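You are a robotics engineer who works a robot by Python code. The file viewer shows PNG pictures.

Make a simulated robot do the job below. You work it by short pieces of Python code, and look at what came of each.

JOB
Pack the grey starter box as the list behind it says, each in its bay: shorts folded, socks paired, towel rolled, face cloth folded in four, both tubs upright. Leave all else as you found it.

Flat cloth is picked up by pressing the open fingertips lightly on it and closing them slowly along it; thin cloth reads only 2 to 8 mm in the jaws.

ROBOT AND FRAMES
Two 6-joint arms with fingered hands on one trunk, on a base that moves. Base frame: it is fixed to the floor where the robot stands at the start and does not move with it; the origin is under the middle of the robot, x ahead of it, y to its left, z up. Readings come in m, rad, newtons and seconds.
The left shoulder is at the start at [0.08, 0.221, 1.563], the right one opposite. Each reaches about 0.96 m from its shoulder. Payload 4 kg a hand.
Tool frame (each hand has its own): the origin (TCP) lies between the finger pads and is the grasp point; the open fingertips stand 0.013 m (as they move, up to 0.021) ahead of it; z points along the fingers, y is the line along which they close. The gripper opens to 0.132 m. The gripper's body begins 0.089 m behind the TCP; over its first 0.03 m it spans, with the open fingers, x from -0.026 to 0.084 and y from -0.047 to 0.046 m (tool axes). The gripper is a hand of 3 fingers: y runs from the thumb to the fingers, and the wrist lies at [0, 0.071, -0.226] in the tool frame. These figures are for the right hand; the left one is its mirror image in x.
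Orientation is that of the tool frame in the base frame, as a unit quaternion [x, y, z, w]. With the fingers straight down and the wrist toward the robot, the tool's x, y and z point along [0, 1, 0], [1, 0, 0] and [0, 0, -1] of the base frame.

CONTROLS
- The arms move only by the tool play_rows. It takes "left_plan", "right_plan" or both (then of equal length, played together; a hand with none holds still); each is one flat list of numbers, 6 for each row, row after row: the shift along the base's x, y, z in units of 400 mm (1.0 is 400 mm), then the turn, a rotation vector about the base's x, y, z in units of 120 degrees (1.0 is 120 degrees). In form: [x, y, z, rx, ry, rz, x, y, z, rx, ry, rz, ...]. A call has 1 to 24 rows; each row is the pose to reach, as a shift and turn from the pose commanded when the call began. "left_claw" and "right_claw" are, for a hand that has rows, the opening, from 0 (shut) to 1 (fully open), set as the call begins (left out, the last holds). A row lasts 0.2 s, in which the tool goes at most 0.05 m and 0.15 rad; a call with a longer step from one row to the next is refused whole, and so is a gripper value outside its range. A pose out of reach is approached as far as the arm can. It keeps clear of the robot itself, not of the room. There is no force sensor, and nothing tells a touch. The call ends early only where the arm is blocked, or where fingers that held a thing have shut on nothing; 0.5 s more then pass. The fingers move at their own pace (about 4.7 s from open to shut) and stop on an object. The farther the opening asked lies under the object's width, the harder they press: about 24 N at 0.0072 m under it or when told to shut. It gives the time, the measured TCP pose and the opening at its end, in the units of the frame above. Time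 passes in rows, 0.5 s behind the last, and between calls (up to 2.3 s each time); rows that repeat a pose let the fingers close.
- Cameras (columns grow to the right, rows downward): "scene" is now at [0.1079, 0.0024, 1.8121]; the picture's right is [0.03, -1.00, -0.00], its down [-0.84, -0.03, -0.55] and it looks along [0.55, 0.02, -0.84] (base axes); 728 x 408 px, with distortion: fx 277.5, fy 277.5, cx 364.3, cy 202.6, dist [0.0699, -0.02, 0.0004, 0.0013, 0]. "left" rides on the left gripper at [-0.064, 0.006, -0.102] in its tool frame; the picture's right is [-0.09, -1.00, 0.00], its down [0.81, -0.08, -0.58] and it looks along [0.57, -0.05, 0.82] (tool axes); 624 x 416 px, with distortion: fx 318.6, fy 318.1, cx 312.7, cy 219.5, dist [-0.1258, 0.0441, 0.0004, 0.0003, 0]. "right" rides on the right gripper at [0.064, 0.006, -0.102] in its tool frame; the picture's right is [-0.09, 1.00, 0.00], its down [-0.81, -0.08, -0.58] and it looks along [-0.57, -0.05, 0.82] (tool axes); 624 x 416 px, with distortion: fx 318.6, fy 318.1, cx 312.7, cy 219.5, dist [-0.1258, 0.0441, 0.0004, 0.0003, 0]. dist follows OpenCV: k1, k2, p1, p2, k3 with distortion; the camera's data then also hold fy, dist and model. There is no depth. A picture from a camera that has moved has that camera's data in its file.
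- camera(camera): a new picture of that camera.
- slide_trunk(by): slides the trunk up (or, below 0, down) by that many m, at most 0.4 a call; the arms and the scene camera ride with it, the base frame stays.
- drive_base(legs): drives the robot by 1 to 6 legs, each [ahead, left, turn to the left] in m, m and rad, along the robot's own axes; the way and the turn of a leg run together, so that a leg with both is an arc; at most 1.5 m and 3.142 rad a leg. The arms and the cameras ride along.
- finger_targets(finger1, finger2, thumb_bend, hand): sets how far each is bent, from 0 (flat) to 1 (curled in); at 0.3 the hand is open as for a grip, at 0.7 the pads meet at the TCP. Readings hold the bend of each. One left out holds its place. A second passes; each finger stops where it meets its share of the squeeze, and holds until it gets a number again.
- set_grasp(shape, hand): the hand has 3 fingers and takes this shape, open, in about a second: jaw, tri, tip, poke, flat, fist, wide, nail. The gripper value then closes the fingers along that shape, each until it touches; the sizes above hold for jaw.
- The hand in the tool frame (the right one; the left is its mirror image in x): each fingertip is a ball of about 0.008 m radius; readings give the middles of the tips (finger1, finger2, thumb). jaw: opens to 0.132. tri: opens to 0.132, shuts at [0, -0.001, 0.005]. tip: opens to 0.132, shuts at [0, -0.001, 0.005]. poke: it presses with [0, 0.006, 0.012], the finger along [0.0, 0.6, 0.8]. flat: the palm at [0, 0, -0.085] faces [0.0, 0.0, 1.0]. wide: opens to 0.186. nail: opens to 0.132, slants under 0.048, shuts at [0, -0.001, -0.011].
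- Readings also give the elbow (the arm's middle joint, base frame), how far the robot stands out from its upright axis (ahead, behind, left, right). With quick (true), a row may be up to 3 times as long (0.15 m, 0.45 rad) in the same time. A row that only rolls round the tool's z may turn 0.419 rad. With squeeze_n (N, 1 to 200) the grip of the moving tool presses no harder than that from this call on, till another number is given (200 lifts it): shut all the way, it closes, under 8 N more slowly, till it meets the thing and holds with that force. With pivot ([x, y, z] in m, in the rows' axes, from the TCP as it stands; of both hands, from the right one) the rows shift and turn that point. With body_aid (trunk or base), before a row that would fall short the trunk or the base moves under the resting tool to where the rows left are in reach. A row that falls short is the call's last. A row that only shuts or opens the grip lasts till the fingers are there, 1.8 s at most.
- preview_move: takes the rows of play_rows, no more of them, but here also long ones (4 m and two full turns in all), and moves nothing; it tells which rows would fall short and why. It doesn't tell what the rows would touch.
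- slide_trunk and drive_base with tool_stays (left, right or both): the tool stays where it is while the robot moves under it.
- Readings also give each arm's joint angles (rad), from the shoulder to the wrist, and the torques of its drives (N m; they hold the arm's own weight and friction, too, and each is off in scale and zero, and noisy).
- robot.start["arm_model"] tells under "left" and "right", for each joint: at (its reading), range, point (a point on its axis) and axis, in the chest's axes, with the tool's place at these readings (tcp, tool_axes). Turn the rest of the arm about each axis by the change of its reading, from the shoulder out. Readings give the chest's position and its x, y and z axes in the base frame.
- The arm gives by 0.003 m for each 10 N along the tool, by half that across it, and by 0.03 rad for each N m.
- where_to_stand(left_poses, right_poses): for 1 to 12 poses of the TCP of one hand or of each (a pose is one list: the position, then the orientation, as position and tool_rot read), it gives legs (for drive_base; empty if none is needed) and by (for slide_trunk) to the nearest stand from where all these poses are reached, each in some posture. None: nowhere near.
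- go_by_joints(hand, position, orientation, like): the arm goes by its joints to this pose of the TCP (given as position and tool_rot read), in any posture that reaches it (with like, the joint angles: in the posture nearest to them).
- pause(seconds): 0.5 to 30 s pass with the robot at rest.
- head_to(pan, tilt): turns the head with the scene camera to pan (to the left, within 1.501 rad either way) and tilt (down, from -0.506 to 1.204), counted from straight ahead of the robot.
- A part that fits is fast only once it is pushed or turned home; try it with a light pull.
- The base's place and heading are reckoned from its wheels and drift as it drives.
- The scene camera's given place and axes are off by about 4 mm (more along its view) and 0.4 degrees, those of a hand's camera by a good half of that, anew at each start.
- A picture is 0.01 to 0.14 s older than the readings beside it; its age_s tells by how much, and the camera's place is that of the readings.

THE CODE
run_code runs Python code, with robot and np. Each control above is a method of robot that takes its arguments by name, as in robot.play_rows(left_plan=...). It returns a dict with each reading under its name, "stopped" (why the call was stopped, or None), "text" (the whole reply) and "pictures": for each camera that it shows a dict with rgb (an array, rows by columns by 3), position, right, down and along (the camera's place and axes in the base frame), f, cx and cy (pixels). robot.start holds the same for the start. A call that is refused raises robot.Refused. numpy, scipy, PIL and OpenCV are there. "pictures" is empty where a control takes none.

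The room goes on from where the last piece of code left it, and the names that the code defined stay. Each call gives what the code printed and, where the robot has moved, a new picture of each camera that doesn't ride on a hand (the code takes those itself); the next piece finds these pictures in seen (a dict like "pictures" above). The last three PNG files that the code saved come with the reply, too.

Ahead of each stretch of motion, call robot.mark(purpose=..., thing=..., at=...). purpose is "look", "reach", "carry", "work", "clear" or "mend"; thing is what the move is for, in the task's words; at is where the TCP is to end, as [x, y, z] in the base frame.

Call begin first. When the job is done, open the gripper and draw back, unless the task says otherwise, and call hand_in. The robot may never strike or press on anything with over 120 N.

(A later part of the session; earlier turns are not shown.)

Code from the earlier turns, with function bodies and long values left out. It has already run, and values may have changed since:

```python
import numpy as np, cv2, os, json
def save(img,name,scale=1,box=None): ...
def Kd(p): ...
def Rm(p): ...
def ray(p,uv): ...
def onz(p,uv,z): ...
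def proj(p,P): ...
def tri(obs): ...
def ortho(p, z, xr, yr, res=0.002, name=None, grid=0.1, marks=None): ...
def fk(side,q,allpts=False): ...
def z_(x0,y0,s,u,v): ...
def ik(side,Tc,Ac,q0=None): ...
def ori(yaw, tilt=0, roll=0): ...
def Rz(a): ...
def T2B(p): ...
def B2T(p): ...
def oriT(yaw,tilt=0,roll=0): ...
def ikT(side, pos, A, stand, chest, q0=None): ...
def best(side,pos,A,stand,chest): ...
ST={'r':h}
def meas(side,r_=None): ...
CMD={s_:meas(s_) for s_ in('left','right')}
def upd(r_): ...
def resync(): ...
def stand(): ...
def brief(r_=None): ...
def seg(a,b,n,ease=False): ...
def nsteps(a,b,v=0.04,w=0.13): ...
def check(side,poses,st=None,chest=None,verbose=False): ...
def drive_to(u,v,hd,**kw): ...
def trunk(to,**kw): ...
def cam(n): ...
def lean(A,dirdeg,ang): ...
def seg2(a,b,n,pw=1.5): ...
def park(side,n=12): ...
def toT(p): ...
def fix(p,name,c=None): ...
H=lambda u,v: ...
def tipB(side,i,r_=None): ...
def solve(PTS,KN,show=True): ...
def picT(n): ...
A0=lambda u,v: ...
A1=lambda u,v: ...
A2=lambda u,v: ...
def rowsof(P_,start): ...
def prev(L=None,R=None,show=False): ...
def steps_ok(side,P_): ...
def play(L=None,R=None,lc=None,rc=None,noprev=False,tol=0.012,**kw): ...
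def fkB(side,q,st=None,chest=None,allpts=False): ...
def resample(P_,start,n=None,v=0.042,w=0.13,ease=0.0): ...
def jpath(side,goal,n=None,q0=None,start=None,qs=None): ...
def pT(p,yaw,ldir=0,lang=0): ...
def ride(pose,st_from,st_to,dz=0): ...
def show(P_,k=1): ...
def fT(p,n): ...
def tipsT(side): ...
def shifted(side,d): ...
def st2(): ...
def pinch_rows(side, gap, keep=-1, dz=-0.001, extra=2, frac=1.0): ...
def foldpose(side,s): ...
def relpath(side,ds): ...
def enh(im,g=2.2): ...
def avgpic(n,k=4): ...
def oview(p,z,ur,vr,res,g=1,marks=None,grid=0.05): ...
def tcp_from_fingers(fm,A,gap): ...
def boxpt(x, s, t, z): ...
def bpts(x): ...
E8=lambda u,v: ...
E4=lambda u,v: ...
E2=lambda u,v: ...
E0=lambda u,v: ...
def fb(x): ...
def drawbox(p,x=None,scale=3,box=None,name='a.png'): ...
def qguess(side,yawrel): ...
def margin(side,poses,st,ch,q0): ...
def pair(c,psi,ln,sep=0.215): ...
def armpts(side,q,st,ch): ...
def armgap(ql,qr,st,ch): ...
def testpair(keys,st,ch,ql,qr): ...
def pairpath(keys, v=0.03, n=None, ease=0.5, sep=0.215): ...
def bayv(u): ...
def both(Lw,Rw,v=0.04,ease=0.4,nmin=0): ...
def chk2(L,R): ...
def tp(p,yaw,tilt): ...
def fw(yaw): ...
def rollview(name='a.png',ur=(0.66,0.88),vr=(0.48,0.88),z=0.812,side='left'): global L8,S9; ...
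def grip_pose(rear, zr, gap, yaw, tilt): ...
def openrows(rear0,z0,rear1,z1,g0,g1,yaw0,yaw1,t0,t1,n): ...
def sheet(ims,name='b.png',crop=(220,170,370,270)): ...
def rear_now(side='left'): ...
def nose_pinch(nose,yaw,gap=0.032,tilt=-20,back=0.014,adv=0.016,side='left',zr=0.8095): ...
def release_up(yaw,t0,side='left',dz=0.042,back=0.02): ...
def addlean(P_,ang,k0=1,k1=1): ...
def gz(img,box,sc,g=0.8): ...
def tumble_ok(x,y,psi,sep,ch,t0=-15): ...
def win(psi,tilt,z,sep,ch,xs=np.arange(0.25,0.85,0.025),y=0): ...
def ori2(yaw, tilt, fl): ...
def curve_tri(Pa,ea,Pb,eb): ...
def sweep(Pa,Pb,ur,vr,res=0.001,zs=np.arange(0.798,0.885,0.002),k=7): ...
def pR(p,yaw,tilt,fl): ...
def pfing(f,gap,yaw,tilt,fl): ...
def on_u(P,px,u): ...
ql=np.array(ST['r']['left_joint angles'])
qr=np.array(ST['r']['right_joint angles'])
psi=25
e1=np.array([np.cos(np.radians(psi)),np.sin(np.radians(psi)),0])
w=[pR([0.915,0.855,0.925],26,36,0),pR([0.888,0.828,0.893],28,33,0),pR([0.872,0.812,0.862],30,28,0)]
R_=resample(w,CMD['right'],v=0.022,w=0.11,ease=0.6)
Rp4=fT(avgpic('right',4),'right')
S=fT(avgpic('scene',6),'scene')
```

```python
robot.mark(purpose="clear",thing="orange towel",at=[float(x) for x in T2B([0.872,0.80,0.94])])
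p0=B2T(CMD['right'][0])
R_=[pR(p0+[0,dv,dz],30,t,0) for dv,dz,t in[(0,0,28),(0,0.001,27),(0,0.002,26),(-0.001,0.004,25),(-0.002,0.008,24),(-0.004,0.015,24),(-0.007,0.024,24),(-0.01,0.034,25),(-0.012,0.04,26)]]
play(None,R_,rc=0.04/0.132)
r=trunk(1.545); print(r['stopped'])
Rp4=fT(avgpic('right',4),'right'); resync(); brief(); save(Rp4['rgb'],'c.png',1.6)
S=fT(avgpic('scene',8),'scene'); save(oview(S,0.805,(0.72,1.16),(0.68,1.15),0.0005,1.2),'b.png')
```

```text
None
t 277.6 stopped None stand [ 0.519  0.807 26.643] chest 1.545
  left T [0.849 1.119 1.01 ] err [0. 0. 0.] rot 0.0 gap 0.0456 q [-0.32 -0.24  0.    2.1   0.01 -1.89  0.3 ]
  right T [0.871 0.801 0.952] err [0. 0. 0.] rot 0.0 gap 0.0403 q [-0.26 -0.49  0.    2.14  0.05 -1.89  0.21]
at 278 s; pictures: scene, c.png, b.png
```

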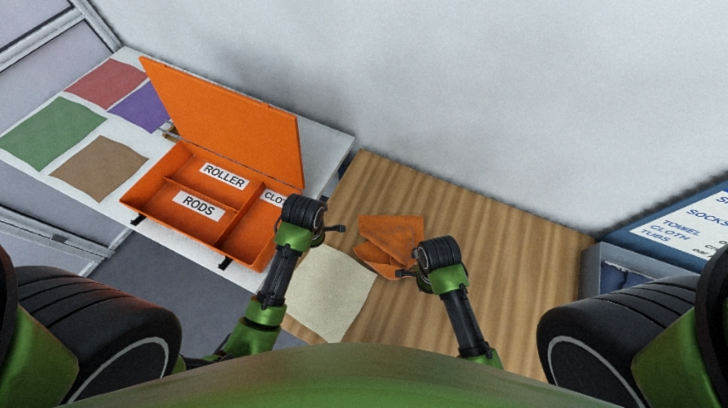

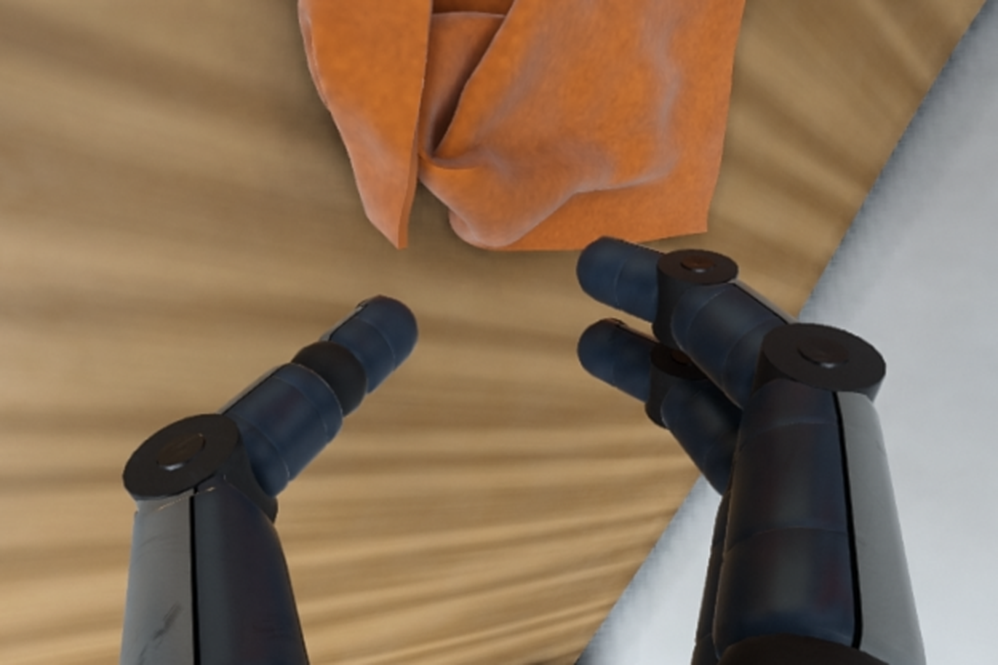

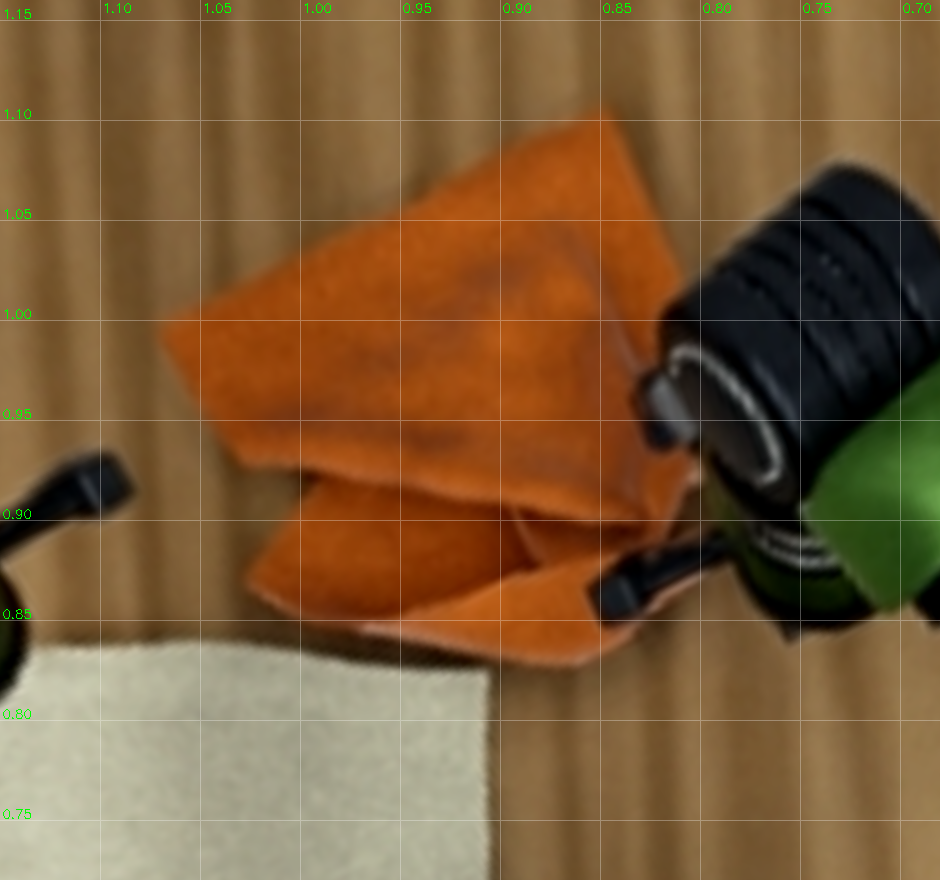

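```python
robot.mark(purpose="reach",thing="orange towel: near corners",at=[float(x) for x in T2B([0.865,1.0,0.82])])
RpA=Rp4; SA=S
gL=tp([0.855,1.02,0.905],8,28); gR=tp([0.868,0.798,0.915],15,24)
L_=resample([gL],CMD['left'],v=0.03,ease=0.6); R_=resample([gR],CMD['right'],n=len(L_),v=0.03,ease=0.6)
chk2(L_,R_); play(L_,R_); brief()
RpB=fT(avgpic('right',4),'right'); LpB=fT(avgpic('left',4),'left'); save(RpB['rgb'],'c.png',1.8); save(LpB['rgb'],'a.png',1.8)
S=fT(avgpic('scene',8),'scene'); save(gz(S['rgb'],(330,195,450,300),8),'b.png')
```

```text
left worst 0.0 jump 0.07 min [-0.56 -0.25  0.    1.76  0.01 -1.88  0.24] max [-0.34 -0.17  0.    2.08  0.05 -1.8   0.28]
right worst 0.0 jump 0.05 min [-0.31 -0.49  0.    2.03  0.06 -1.89  0.26] max [-0.29 -0.47  0.    2.14  0.14 -1.8   0.52]
arm gap 0.058 rows 7
t 280.2 stopped None stand [ 0.519  0.807 26.643] chest 1.5447
  left T [0.855 1.021 0.905] err [0.4 1.2 0.3] rot 0.4 gap 0.0456 q [-0.56 -0.16  0.    1.75  0.05 -1.79  0.24]
  right T [0.868 0.798 0.916] err [-0.   0.1  0.8] rot 0.1 gap 0.0403 q [-0.29 -0.46  0.    2.02  0.13 -1.8   0.5 ]
at 280 s; pictures: scene, c.png, a.png, b.png
```

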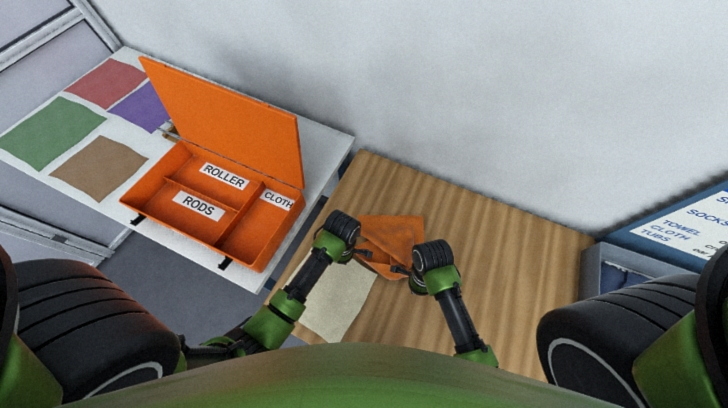

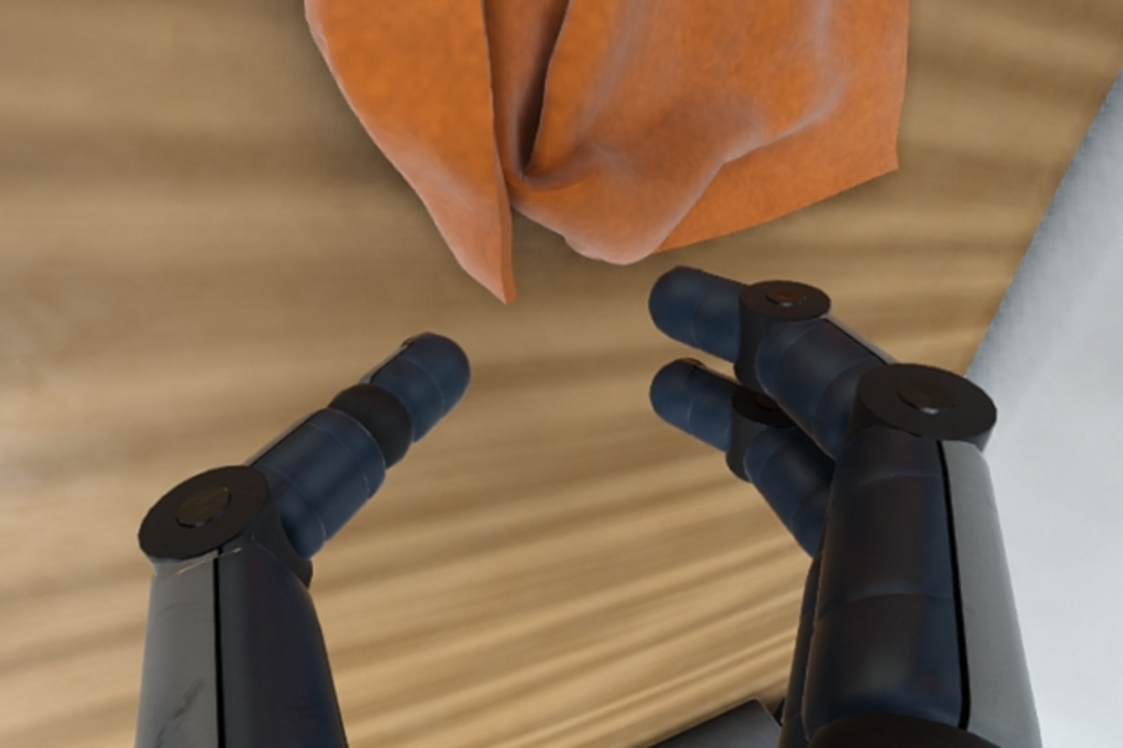

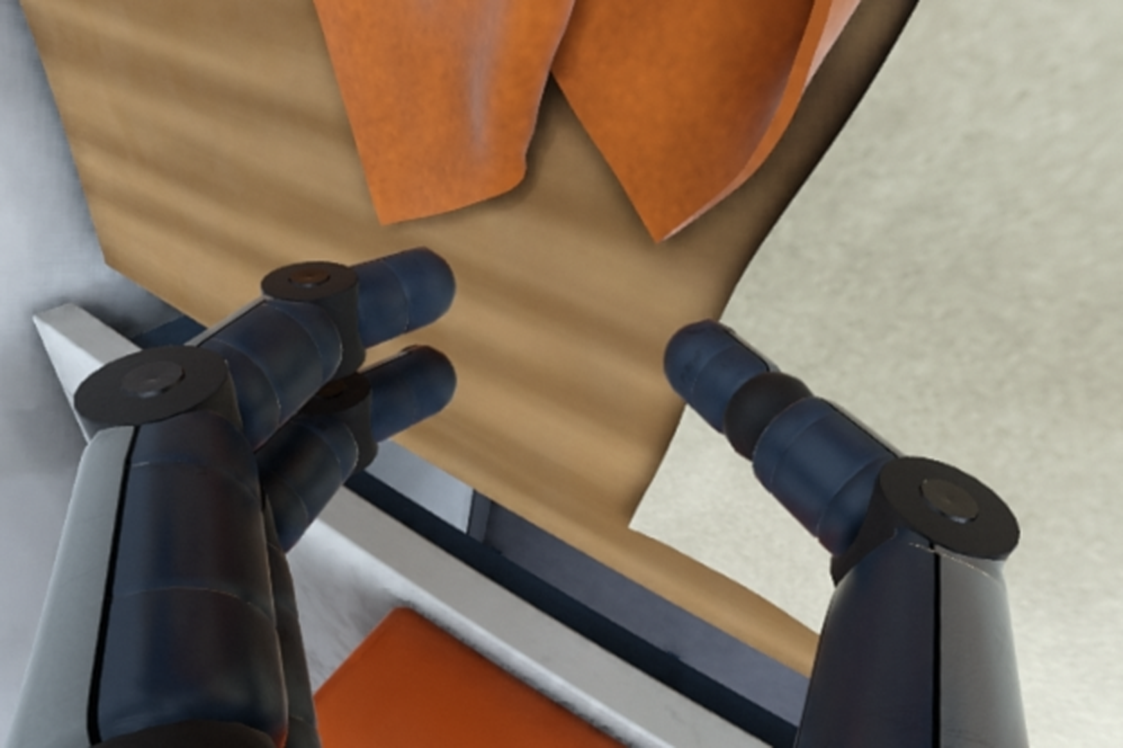

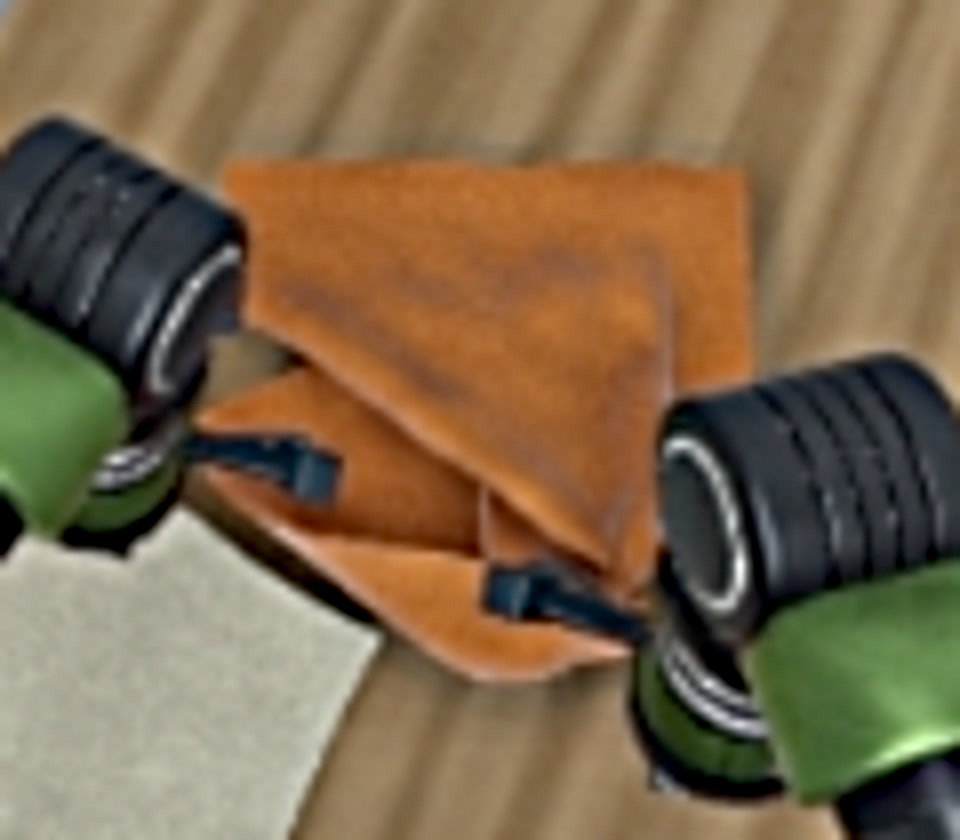

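```python
def px(p,s): return np.array(p,float)/s-0.5
X,e=tri([(RpA,px((402,248),1.6)),(RpB,px((510,303),1.8))]); print('P1',np.round(X,4),e)
X,e=tri([(RpA,px((421,155),1.6)),(RpB,px((512,178),1.8))]); print('ridge tip',np.round(X,4),e)
X,e=tri([(RpA,px((707,232),1.6)),(RpB,px((897,168),1.8))]); print('D1',np.round(X,4),e)
save(gz(SA['rgb'],(345,205,435,290),11),'b.png')
for z in (0.803,0.81,0.82,0.83,0.84,0.85):
    pts=np.array([onz(LpB,px(p,1.8),z) for p in [(659,241),(700,210),(745,175),(785,115),(805,60),(822,0)]])
    print(z,np.round(pts[:,:2],3).tolist()); print('    ',np.round((proj(SA,pts)+0.5-[345,205])*11).tolist())
for z in (0.84,0.85,0.86,0.87):
    pts=np.array([onz(RpB,px(p,1.8),z) for p in [(510,303),(506,220),(498,150),(490,60),(484,0),(512,178)]])
    print(z,np.round(pts[:,:2],3).tolist()); print('    ',np.round((proj(SA,pts)+0.5-[345,205])*11).tolist())
```

```text
P1 [0.878 0.788 0.854] [array([-0.3, -0.1]), array([0.3, 0. ])]
ridge tip [0.877 0.825 0.846] [array([0.5, 0.2]), array([-0.6, -0. ])]
D1 [1.111 0.844 0.8  ] [array([ 0.1, -0.1]), array([-0.2,  0.1])]
0.803 [[0.869, 1.028], [0.86, 1.012], [0.85, 0.996], [0.845, 0.976], [0.846, 0.96], [0.848, 0.945]]
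     [[87.0, 477.0], [115.0, 524.0], [144.0, 571.0], [193.0, 611.0], [236.0, 631.0], [280.0, 646.0]]
0.81 [[0.868, 1.025], [0.858, 1.01], [0.849, 0.995], [0.845, 0.975], [0.845, 0.96], [0.847, 0.946]]
     [[91.0, 479.0], [118.0, 524.0], [147.0, 570.0], [194.0, 609.0], [236.0, 628.0], [279.0, 643.0]]
0.82 [[0.865, 1.021], [0.856, 1.007], [0.848, 0.992], [0.843, 0.974], [0.844, 0.96], [0.846, 0.946]]
     [[97.0, 481.0], [123.0, 524.0], [150.0, 568.0], [196.0, 605.0], [236.0, 623.0], [277.0, 637.0]]
0.83 [[0.863, 1.017], [0.854, 1.004], [0.846, 0.99], [0.842, 0.973], [0.843, 0.959], [0.845, 0.946]]
     [[103.0, 483.0], [128.0, 524.0], [154.0, 566.0], [198.0, 601.0], [236.0, 618.0], [275.0, 632.0]]
0.84 [[0.86, 1.013], [0.853, 1.001], [0.845, 0.988], [0.841, 0.971], [0.842, 0.959], [0.843, 0.947]]
     [[110.0, 485.0], [134.0, 525.0], [158.0, 564.0], [200.0, 597.0], [236.0, 614.0], [272.0, 627.0]]
0.85 [[0.858, 1.01], [0.851, 0.998], [0.843, 0.986], [0.84, 0.97], [0.841, 0.959], [0.842, 0.947]]
     [[117.0, 487.0], [139.0, 525.0], [162.0, 562.0], [201.0, 593.0], [236.0, 609.0], [270.0, 621.0]]
0.84 [[0.883, 0.783], [0.879, 0.811], [0.874, 0.832], [0.869, 0.857], [0.866, 0.871], [0.879, 0.825]]
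     [[810.0, 755.0], [718.0, 725.0], [648.0, 708.0], [570.0, 686.0], [522.0, 673.0], [679.0, 704.0]]
0.85 [[0.879, 0.787], [0.875, 0.814], [0.87, 0.834], [0.866, 0.856], [0.863, 0.87], [0.875, 0.826]]
     [[799.0, 753.0], [711.0, 725.0], [645.0, 708.0], [570.0, 687.0], [525.0, 675.0], [674.0, 704.0]]
0.86 [[0.875, 0.791], [0.871, 0.816], [0.867, 0.835], [0.863, 0.856], [0.86, 0.869], [0.872, 0.828]]
     [[787.0, 751.0], [704.0, 724.0], [641.0, 708.0], [570.0, 688.0], [527.0, 677.0], [669.0, 705.0]]
0.87 [[0.871, 0.795], [0.868, 0.818], [0.864, 0.836], [0.859, 0.856], [0.857, 0.868], [0.868, 0.829]]
     [[776.0, 749.0], [697.0, 723.0], [638.0, 708.0], [571.0, 690.0], [530.0, 679.0], [664.0, 705.0]]
at 280 s; pictures: b.png
```

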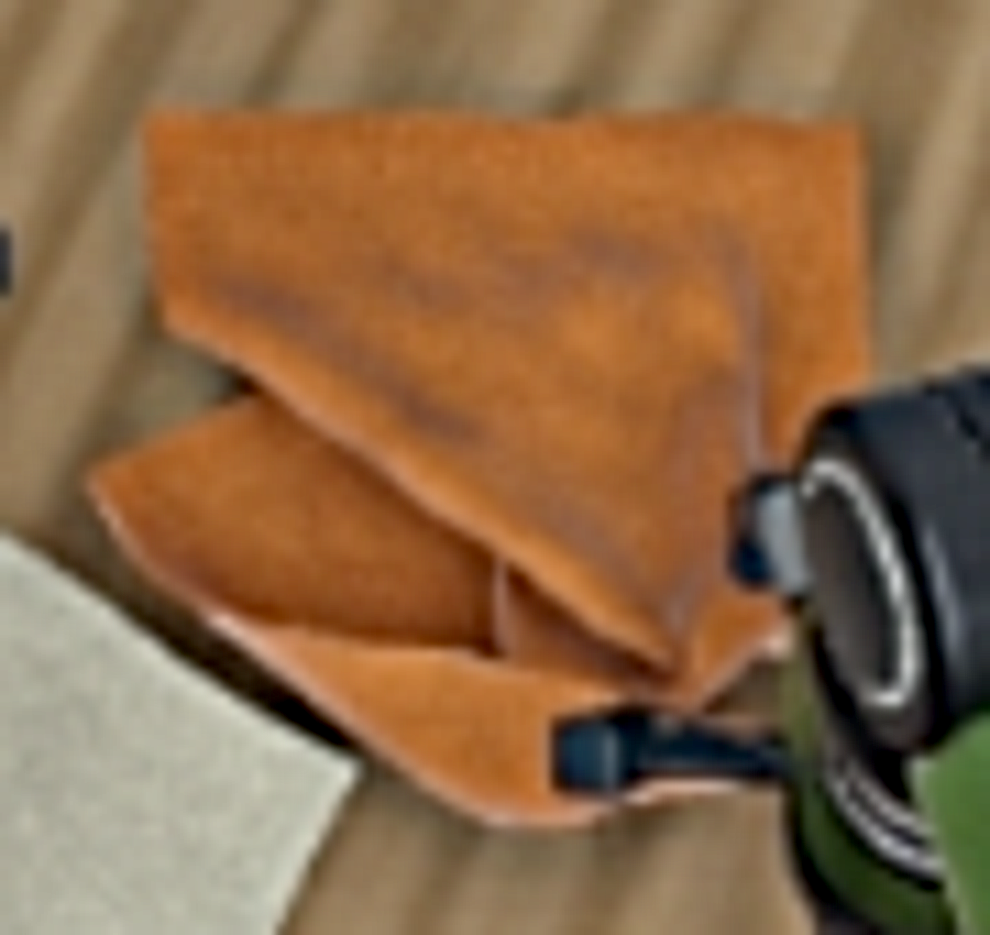

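```python
RpB=fT(avgpic('right',10),'right')
A_=gz(RpA['rgb'],(170,0,370,180),4,0.7); B_=gz(RpB['rgb'],(160,0,400,180),4,0.7)
save(np.hstack([A_,B_]),'a.png')
lA=[(402,248),(385,234),(365,213),(352,178),(343,140),(326,105),(305,55)]
lB=[(510,303),(485,284),(460,262),(438,226),(415,186),(388,157),(360,120),(335,72)]
print(np.round(curve_tri(RpB,[px(p,1.8) for p in lB],RpA,[px(p,1.6) for p in lA]),3))
fA=[(421,178),(435,195),(449,215),(452,230),(470,244),(495,249),(520,238)]
fB=[(513,208),(540,222),(565,237),(580,253),(620,264),(650,255)]
print(np.round(curve_tri(RpB,[px(p,1.8) for p in fB],RpA,[px(p,1.6) for p in fA]),3))
print(np.round(RpA['position'],3),np.round(RpB['position'],3))
```

```text
[[0.877 0.789 0.855 0.041]
 [0.875 0.789 0.836 0.115]
 [0.871 0.79  0.818 0.065]
 [0.867 0.799 0.8   0.179]
 [0.857 0.814 0.804 0.042]
 [0.844 0.826 0.824 0.05 ]
 [0.836 0.836 0.82  0.029]
 [0.83  0.848 0.8   3.726]]
[[0.878 0.817 0.848 1.506]
 [0.892 0.811 0.837 0.073]
 [0.92  0.796 0.8   0.45 ]
 [0.928 0.789 0.8   0.14 ]
 [0.935 0.792 0.823 0.101]
 [0.932 0.803 0.845 0.093]]
[0.802 0.838 1.049] [0.814 0.852 1.013]
at 280 s; pictures: a.png
```

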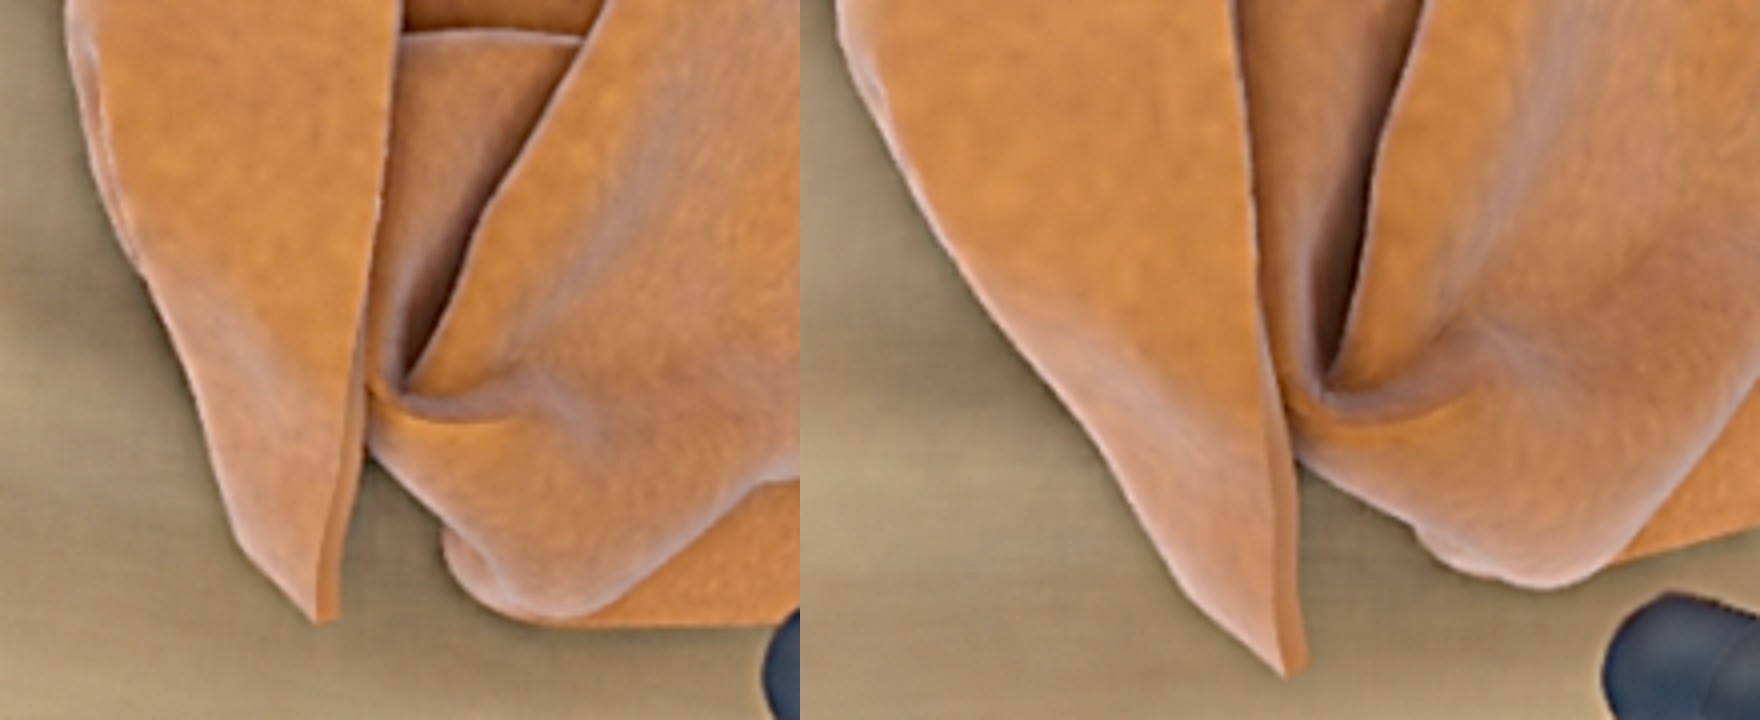

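```python
w=[pfing([0.893,0.778,0.885],0.04,11,18,0),pfing([0.892,0.772,0.852],0.04,9,13,0),pfing([0.890,0.776,0.840],0.04,9,11,0),pfing([0.887,0.79,0.838],0.04,9,11,0),pfing([0.885,0.801,0.838],0.04,9,11,0)]
R_=resample(w,CMD['right'],v=0.016,ease=0.5); chk2([CMD['left']],R_)
play(None,R_); brief(); RpC=fT(avgpic('right',4),'right'); save(gz(RpC['rgb'],(170,40,470,280),4,0.7),'a.png'); print(tipsT('right'))
```

```text
left worst 0.0 jump 0 min [-0.56 -0.17  0.    1.76  0.05 -1.8   0.24] max [-0.56 -0.17  0.    1.76  0.05 -1.8   0.24]
right worst 0.0 jump 0.07 min [-0.28 -0.47  0.    1.71  0.15 -1.84  0.43] max [-0.12 -0.33  0.    2.01  0.25 -1.81  0.53]
arm gap 0.061 rows 9
t 282.4 stopped None stand [ 0.519  0.807 26.643] chest 1.5447
  left T [0.856 1.022 0.905] err [0.6 1.5 0.2] rot 0.4 gap 0.0456 q [-0.56 -0.16  0.    1.75  0.05 -1.79  0.24]
  right T [0.857 0.797 0.839] err [0.3 0.3 0.5] rot 0.2 gap 0.0403 q [-0.2  -0.32  0.    1.7   0.24 -1.82  0.51]
[array([0.884, 0.813, 0.84 ]), array([0.887, 0.789, 0.839]), array([0.829, 0.793, 0.83 ])]
at 283 s; pictures: scene, a.png
```

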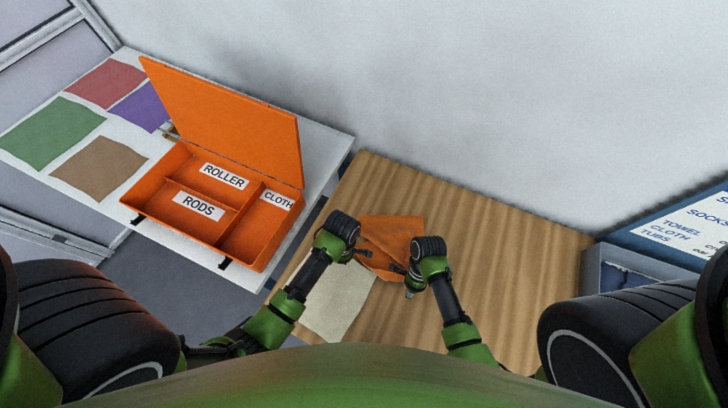

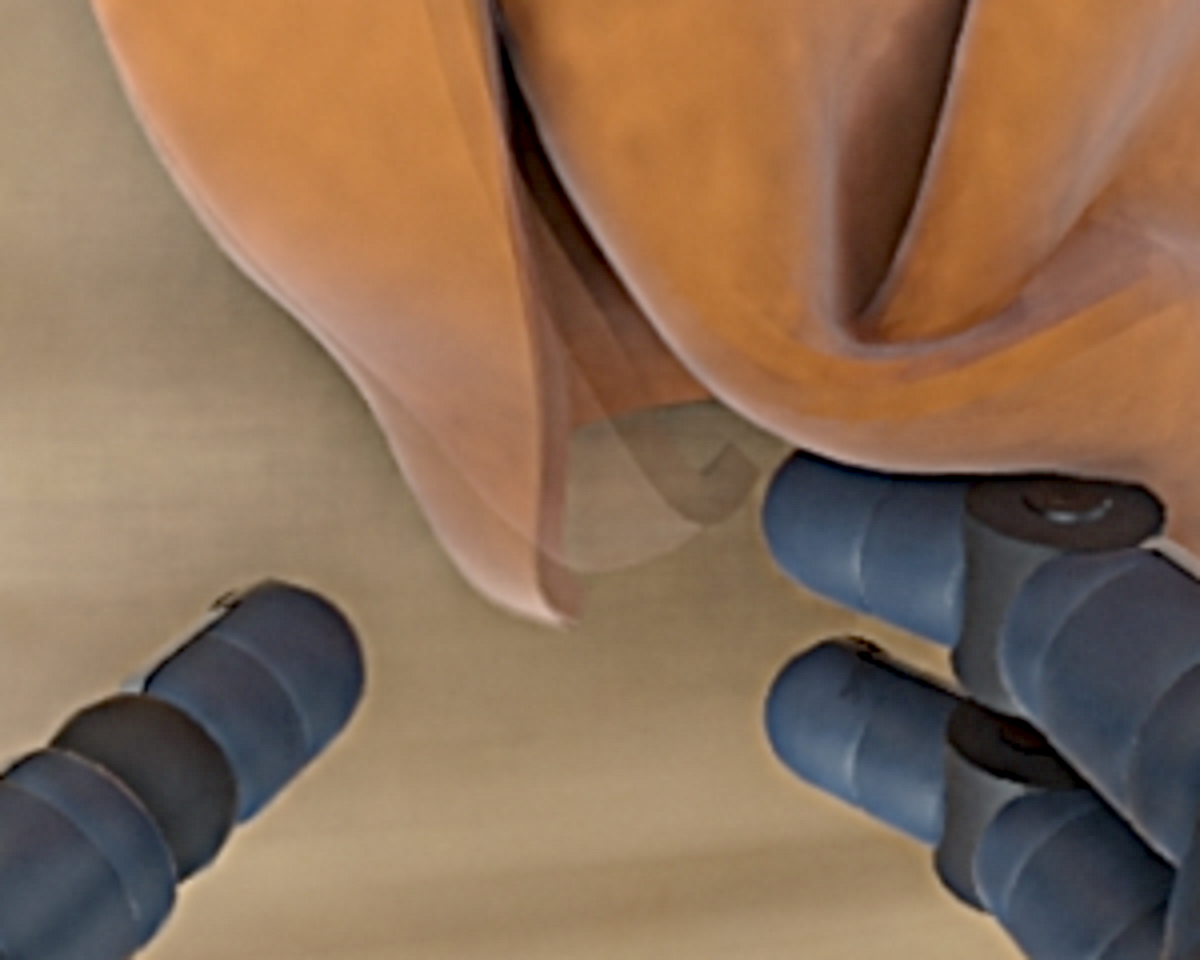

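```python
RpC=fT(avgpic('right',6),'right'); save(gz(RpC['rgb'],(150,0,470,280),3,0.7),'a.png')
S=fT(avgpic('scene',8),'scene'); save(gz(S['rgb'],(345,205,445,305),9),'b.png')
LpC=fT(avgpic('left',4),'left'); save(LpC['rgb'],'c.png',1.6)
```

```text
at 283 s; pictures: a.png, b.png, c.png
```

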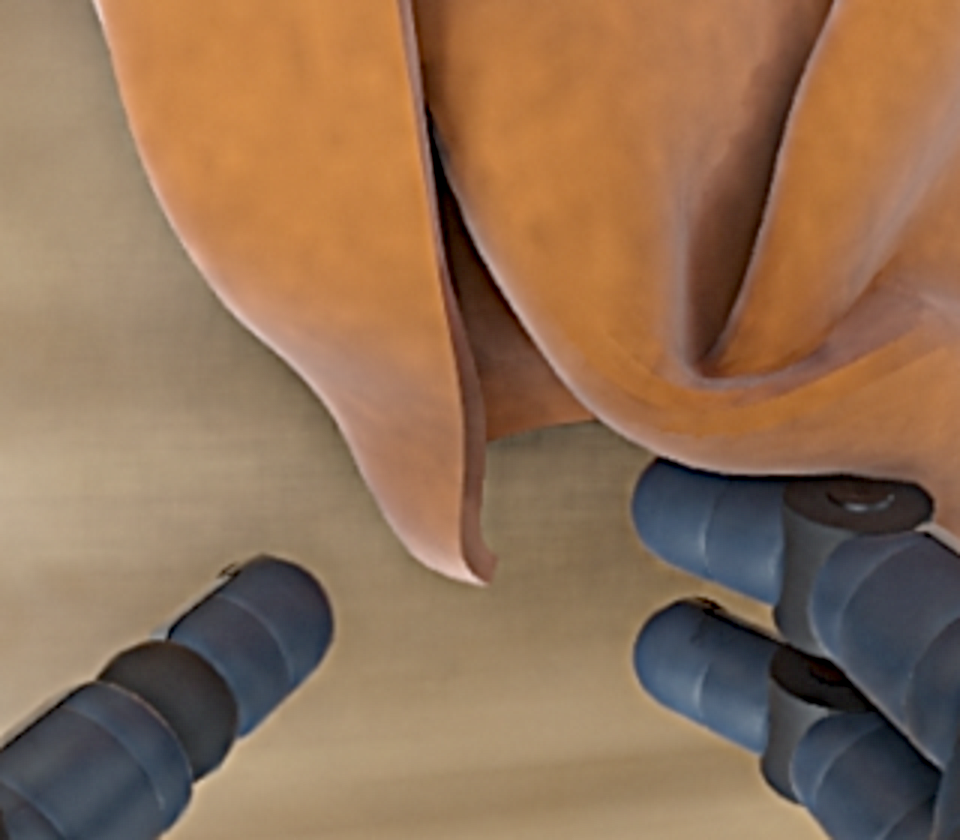

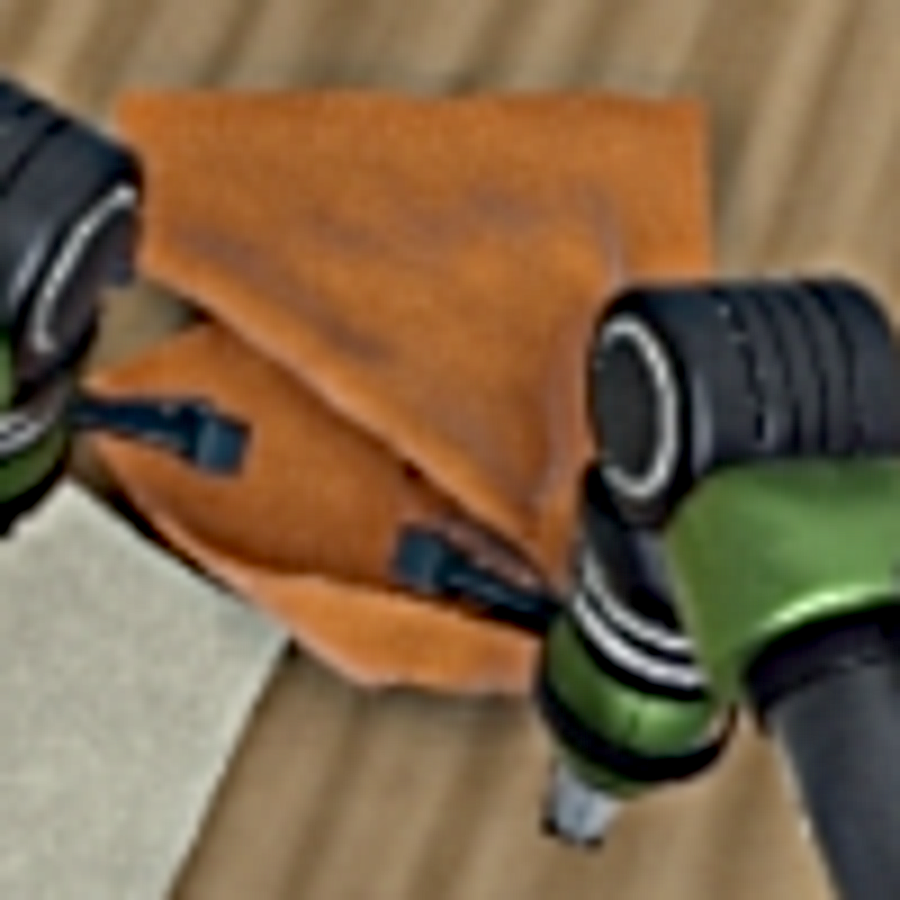

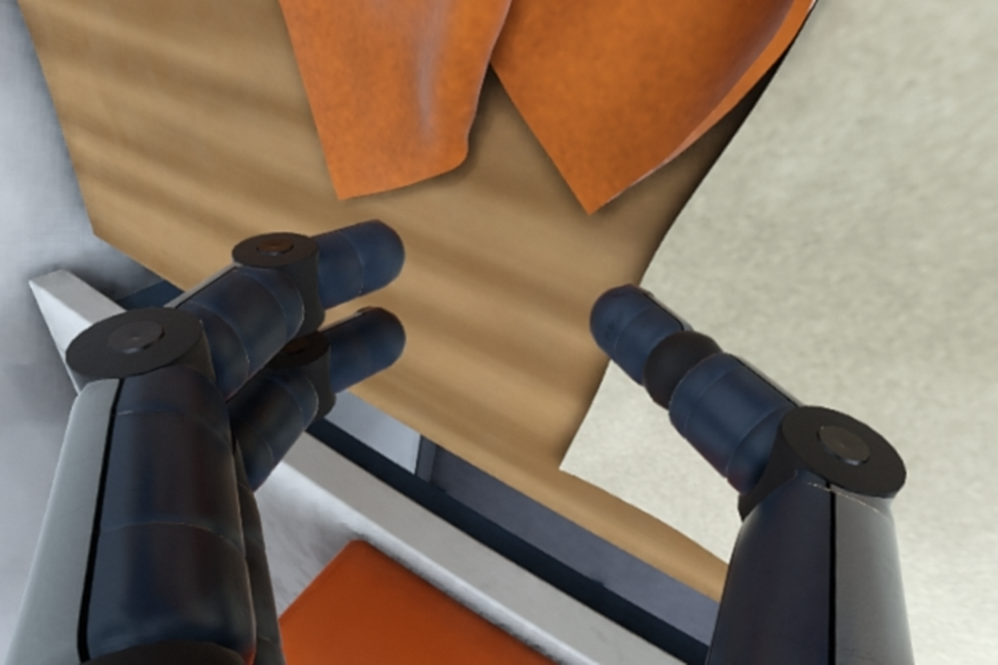

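```python
print(np.round(RpC['position'],3))
for z in (0.825,0.835,0.845,0.855,0.865):
    pts=np.array([onz(RpC,px(p,3)+[150,0],z) for p in [(485,582),(472,450),(455,320),(425,130),(405,0),(600,420),(500,290),(700,380)]])
    print(z,np.round(pts[:,:2],3).tolist()); print('    ',np.round((proj(S,pts[:5])+0.5-[345,205])*9).tolist())
for z in (0.83,0.84,0.85,0.86): print(z,[np.round(onz(S,px(p,9)+[345,205],z)[:2],3).tolist() for p in [(535,635),(450,612),(380,595),(310,577),(260,575),(200,555)]])
```

```text
[0.833 0.859 0.943]
0.825 [[0.858, 0.793], [0.855, 0.814], [0.852, 0.831], [0.848, 0.852], [0.846, 0.865], [0.873, 0.818], [0.858, 0.834], [0.886, 0.823]]
     [[605.0, 674.0], [553.0, 656.0], [508.0, 642.0], [452.0, 626.0], [418.0, 616.0]]
0.835 [[0.856, 0.799], [0.853, 0.817], [0.851, 0.833], [0.847, 0.853], [0.844, 0.864], [0.869, 0.821], [0.856, 0.836], [0.881, 0.826]]
     [[593.0, 667.0], [545.0, 650.0], [504.0, 637.0], [451.0, 622.0], [420.0, 613.0]]
0.845 [[0.854, 0.805], [0.852, 0.821], [0.849, 0.835], [0.845, 0.853], [0.843, 0.864], [0.866, 0.825], [0.854, 0.839], [0.877, 0.829]]
     [[581.0, 659.0], [537.0, 644.0], [499.0, 632.0], [451.0, 619.0], [423.0, 610.0]]
0.855 [[0.852, 0.81], [0.85, 0.825], [0.847, 0.838], [0.844, 0.854], [0.842, 0.863], [0.862, 0.828], [0.851, 0.841], [0.872, 0.832]]
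     [[569.0, 651.0], [529.0, 637.0], [494.0, 627.0], [451.0, 615.0], [425.0, 607.0]]
0.865 [[0.85, 0.816], [0.848, 0.829], [0.846, 0.84], [0.843, 0.854], [0.841, 0.863], [0.859, 0.832], [0.849, 0.843], [0.868, 0.836]]
     [[556.0, 643.0], [520.0, 631.0], [489.0, 622.0], [451.0, 611.0], [428.0, 604.0]]
0.83 [[0.858, 0.823], [0.851, 0.855], [0.845, 0.881], [0.839, 0.907], [0.831, 0.925], [0.827, 0.948]]
0.84 [[0.856, 0.823], [0.849, 0.855], [0.842, 0.88], [0.836, 0.907], [0.829, 0.924], [0.825, 0.947]]
0.85 [[0.853, 0.823], [0.846, 0.855], [0.84, 0.88], [0.834, 0.906], [0.826, 0.923], [0.823, 0.946]]
0.86 [[0.85, 0.824], [0.844, 0.854], [0.837, 0.88], [0.832, 0.906], [0.824, 0.922], [0.82, 0.945]]
at 283 s; pictures: none, as the robot has not moved
```

```python
F=[(0.879,0.801),(0.873,0.803),(0.867,0.806),(0.862,0.810),(0.858,0.813),(0.856,0.8145),(0.855,0.815)]
R_=[pfing([f[0],f[1],0.838],max(0.04-0.0056*(i+1),0.003),9,11-0.3*i,0) for i,f in enumerate(F)]; R_+=[R_[-1]]*2
chk2([CMD['left']],R_)
play(None,R_,rc=0); brief(); cam('right'); RpC=fT(avgpic('right',4),'right'); save(gz(RpC['rgb'],(150,0,470,300),3,0.7),'a.png'); print(tipsT('right'))
```

```text
left worst 0.0 jump 0 min [-0.56 -0.17  0.    1.76  0.05 -1.8   0.24] max [-0.56 -0.17  0.    1.76  0.05 -1.8   0.24]
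right worst 0.0 jump 0.02 min [-0.29 -0.34  0.    1.7   0.26 -1.84  0.54] max [-0.23 -0.31  0.    1.71  0.3  -1.82  0.61]
arm gap 0.049 rows 9
t 285.3 stopped None stand [ 0.519  0.807 26.643] chest 1.5447
  left T [0.856 1.022 0.905] err [0.6 1.5 0.2] rot 0.4 gap 0.0456 q [-0.56 -0.16  0.    1.75  0.05 -1.79  0.24]
  right T [0.845 0.814 0.843] err [0.2 0.3 0.8] rot 0.2 gap 0.0 q [-0.27 -0.3   0.    1.7   0.29 -1.84  0.59]
[array([0.844, 0.825, 0.839]), array([0.848, 0.802, 0.839]), array([0.845, 0.814, 0.841])]
at 285 s; pictures: scene, a.png
```

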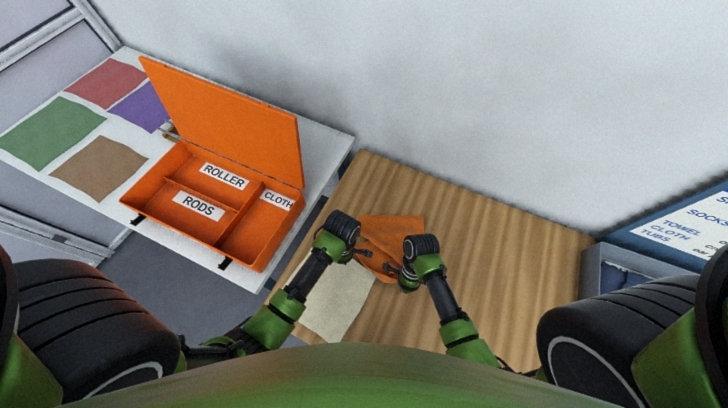

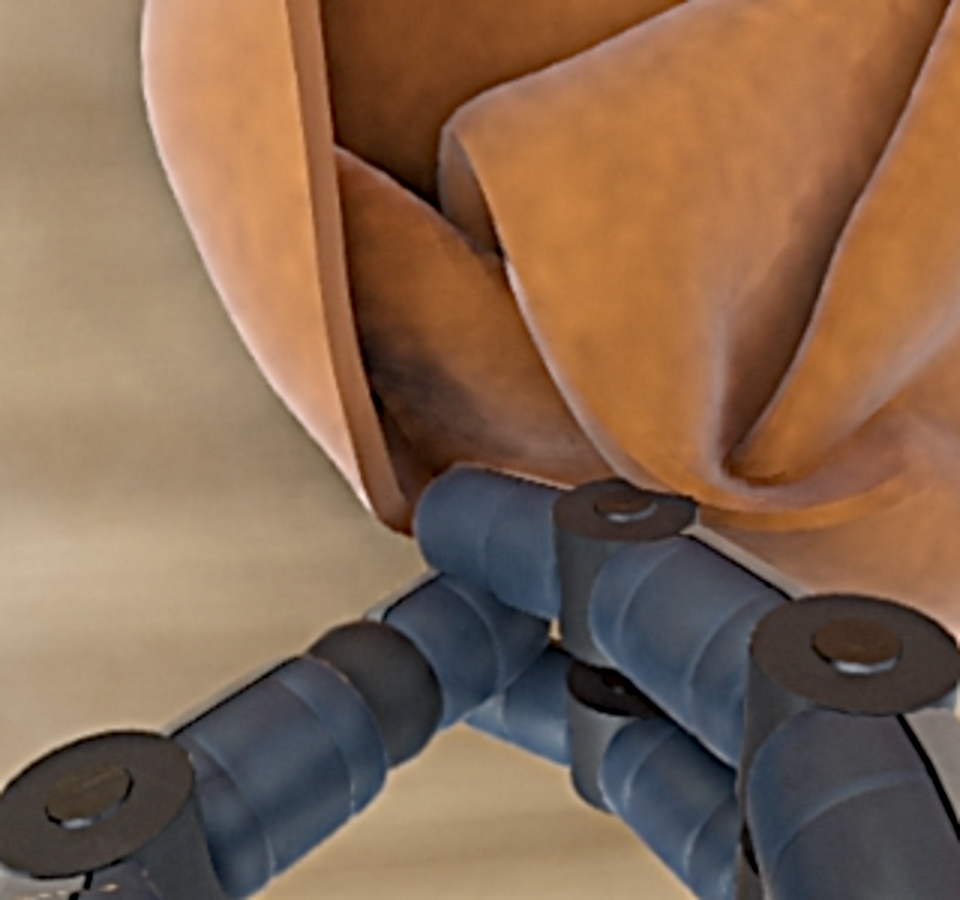

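```python
robot.mark(purpose="mend",thing="orange towel: grip the near right corner anew",at=[float(x) for x in T2B([0.835,0.84,0.835])])
RpD=RpC
w=[tp([0.846,0.812,0.853],9,10),tp([0.843,0.814,0.872],8,13),tp([0.835,0.82,0.882],6,15)]
R_=resample(w,CMD['right'],n=7,v=0.016,ease=0.4); chk2([CMD['left']],R_)
play(None,R_,rc=0.03/0.132); brief(); cam('right'); RpC=fT(avgpic('right',6),'right'); save(gz(RpC['rgb'],(150,0,470,300),3,0.7),'a.png'); print(tipsT('right'))
S=fT(avgpic('scene',8),'scene'); save(gz(S['rgb'],(345,205,445,305),9),'b.png')
LpC=fT(avgpic('left',4),'left'); save(LpC['rgb'],'c.png',1.6)
```

```text
left worst 0.0 jump 0 min [-0.56 -0.17  0.    1.76  0.05 -1.8   0.24] max [-0.56 -0.17  0.    1.76  0.05 -1.8   0.24]
right worst 0.0 jump 0.04 min [-0.39 -0.39  0.    1.72  0.29 -1.86  0.61] max [-0.28 -0.32  0.    1.89  0.3  -1.81  0.78]
arm gap 0.028 rows 7
t 287.3 stopped None stand [ 0.519  0.807 26.643] chest 1.5447
  left T [0.856 1.021 0.905] err [0.5 1.4 0.3] rot 0.4 gap 0.0456 q [-0.56 -0.16  0.    1.75  0.05 -1.79  0.24]
  right T [0.835 0.82  0.883] err [0.2 0.  0.6] rot 0.1 gap 0.0294 q [-0.37 -0.39  0.    1.88  0.3  -1.82  0.75]
[array([0.856, 0.834, 0.884]), array([0.86 , 0.81 , 0.884]), array([0.813, 0.817, 0.873])]
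at 287 s; pictures: scene, a.png, b.png, c.png
```

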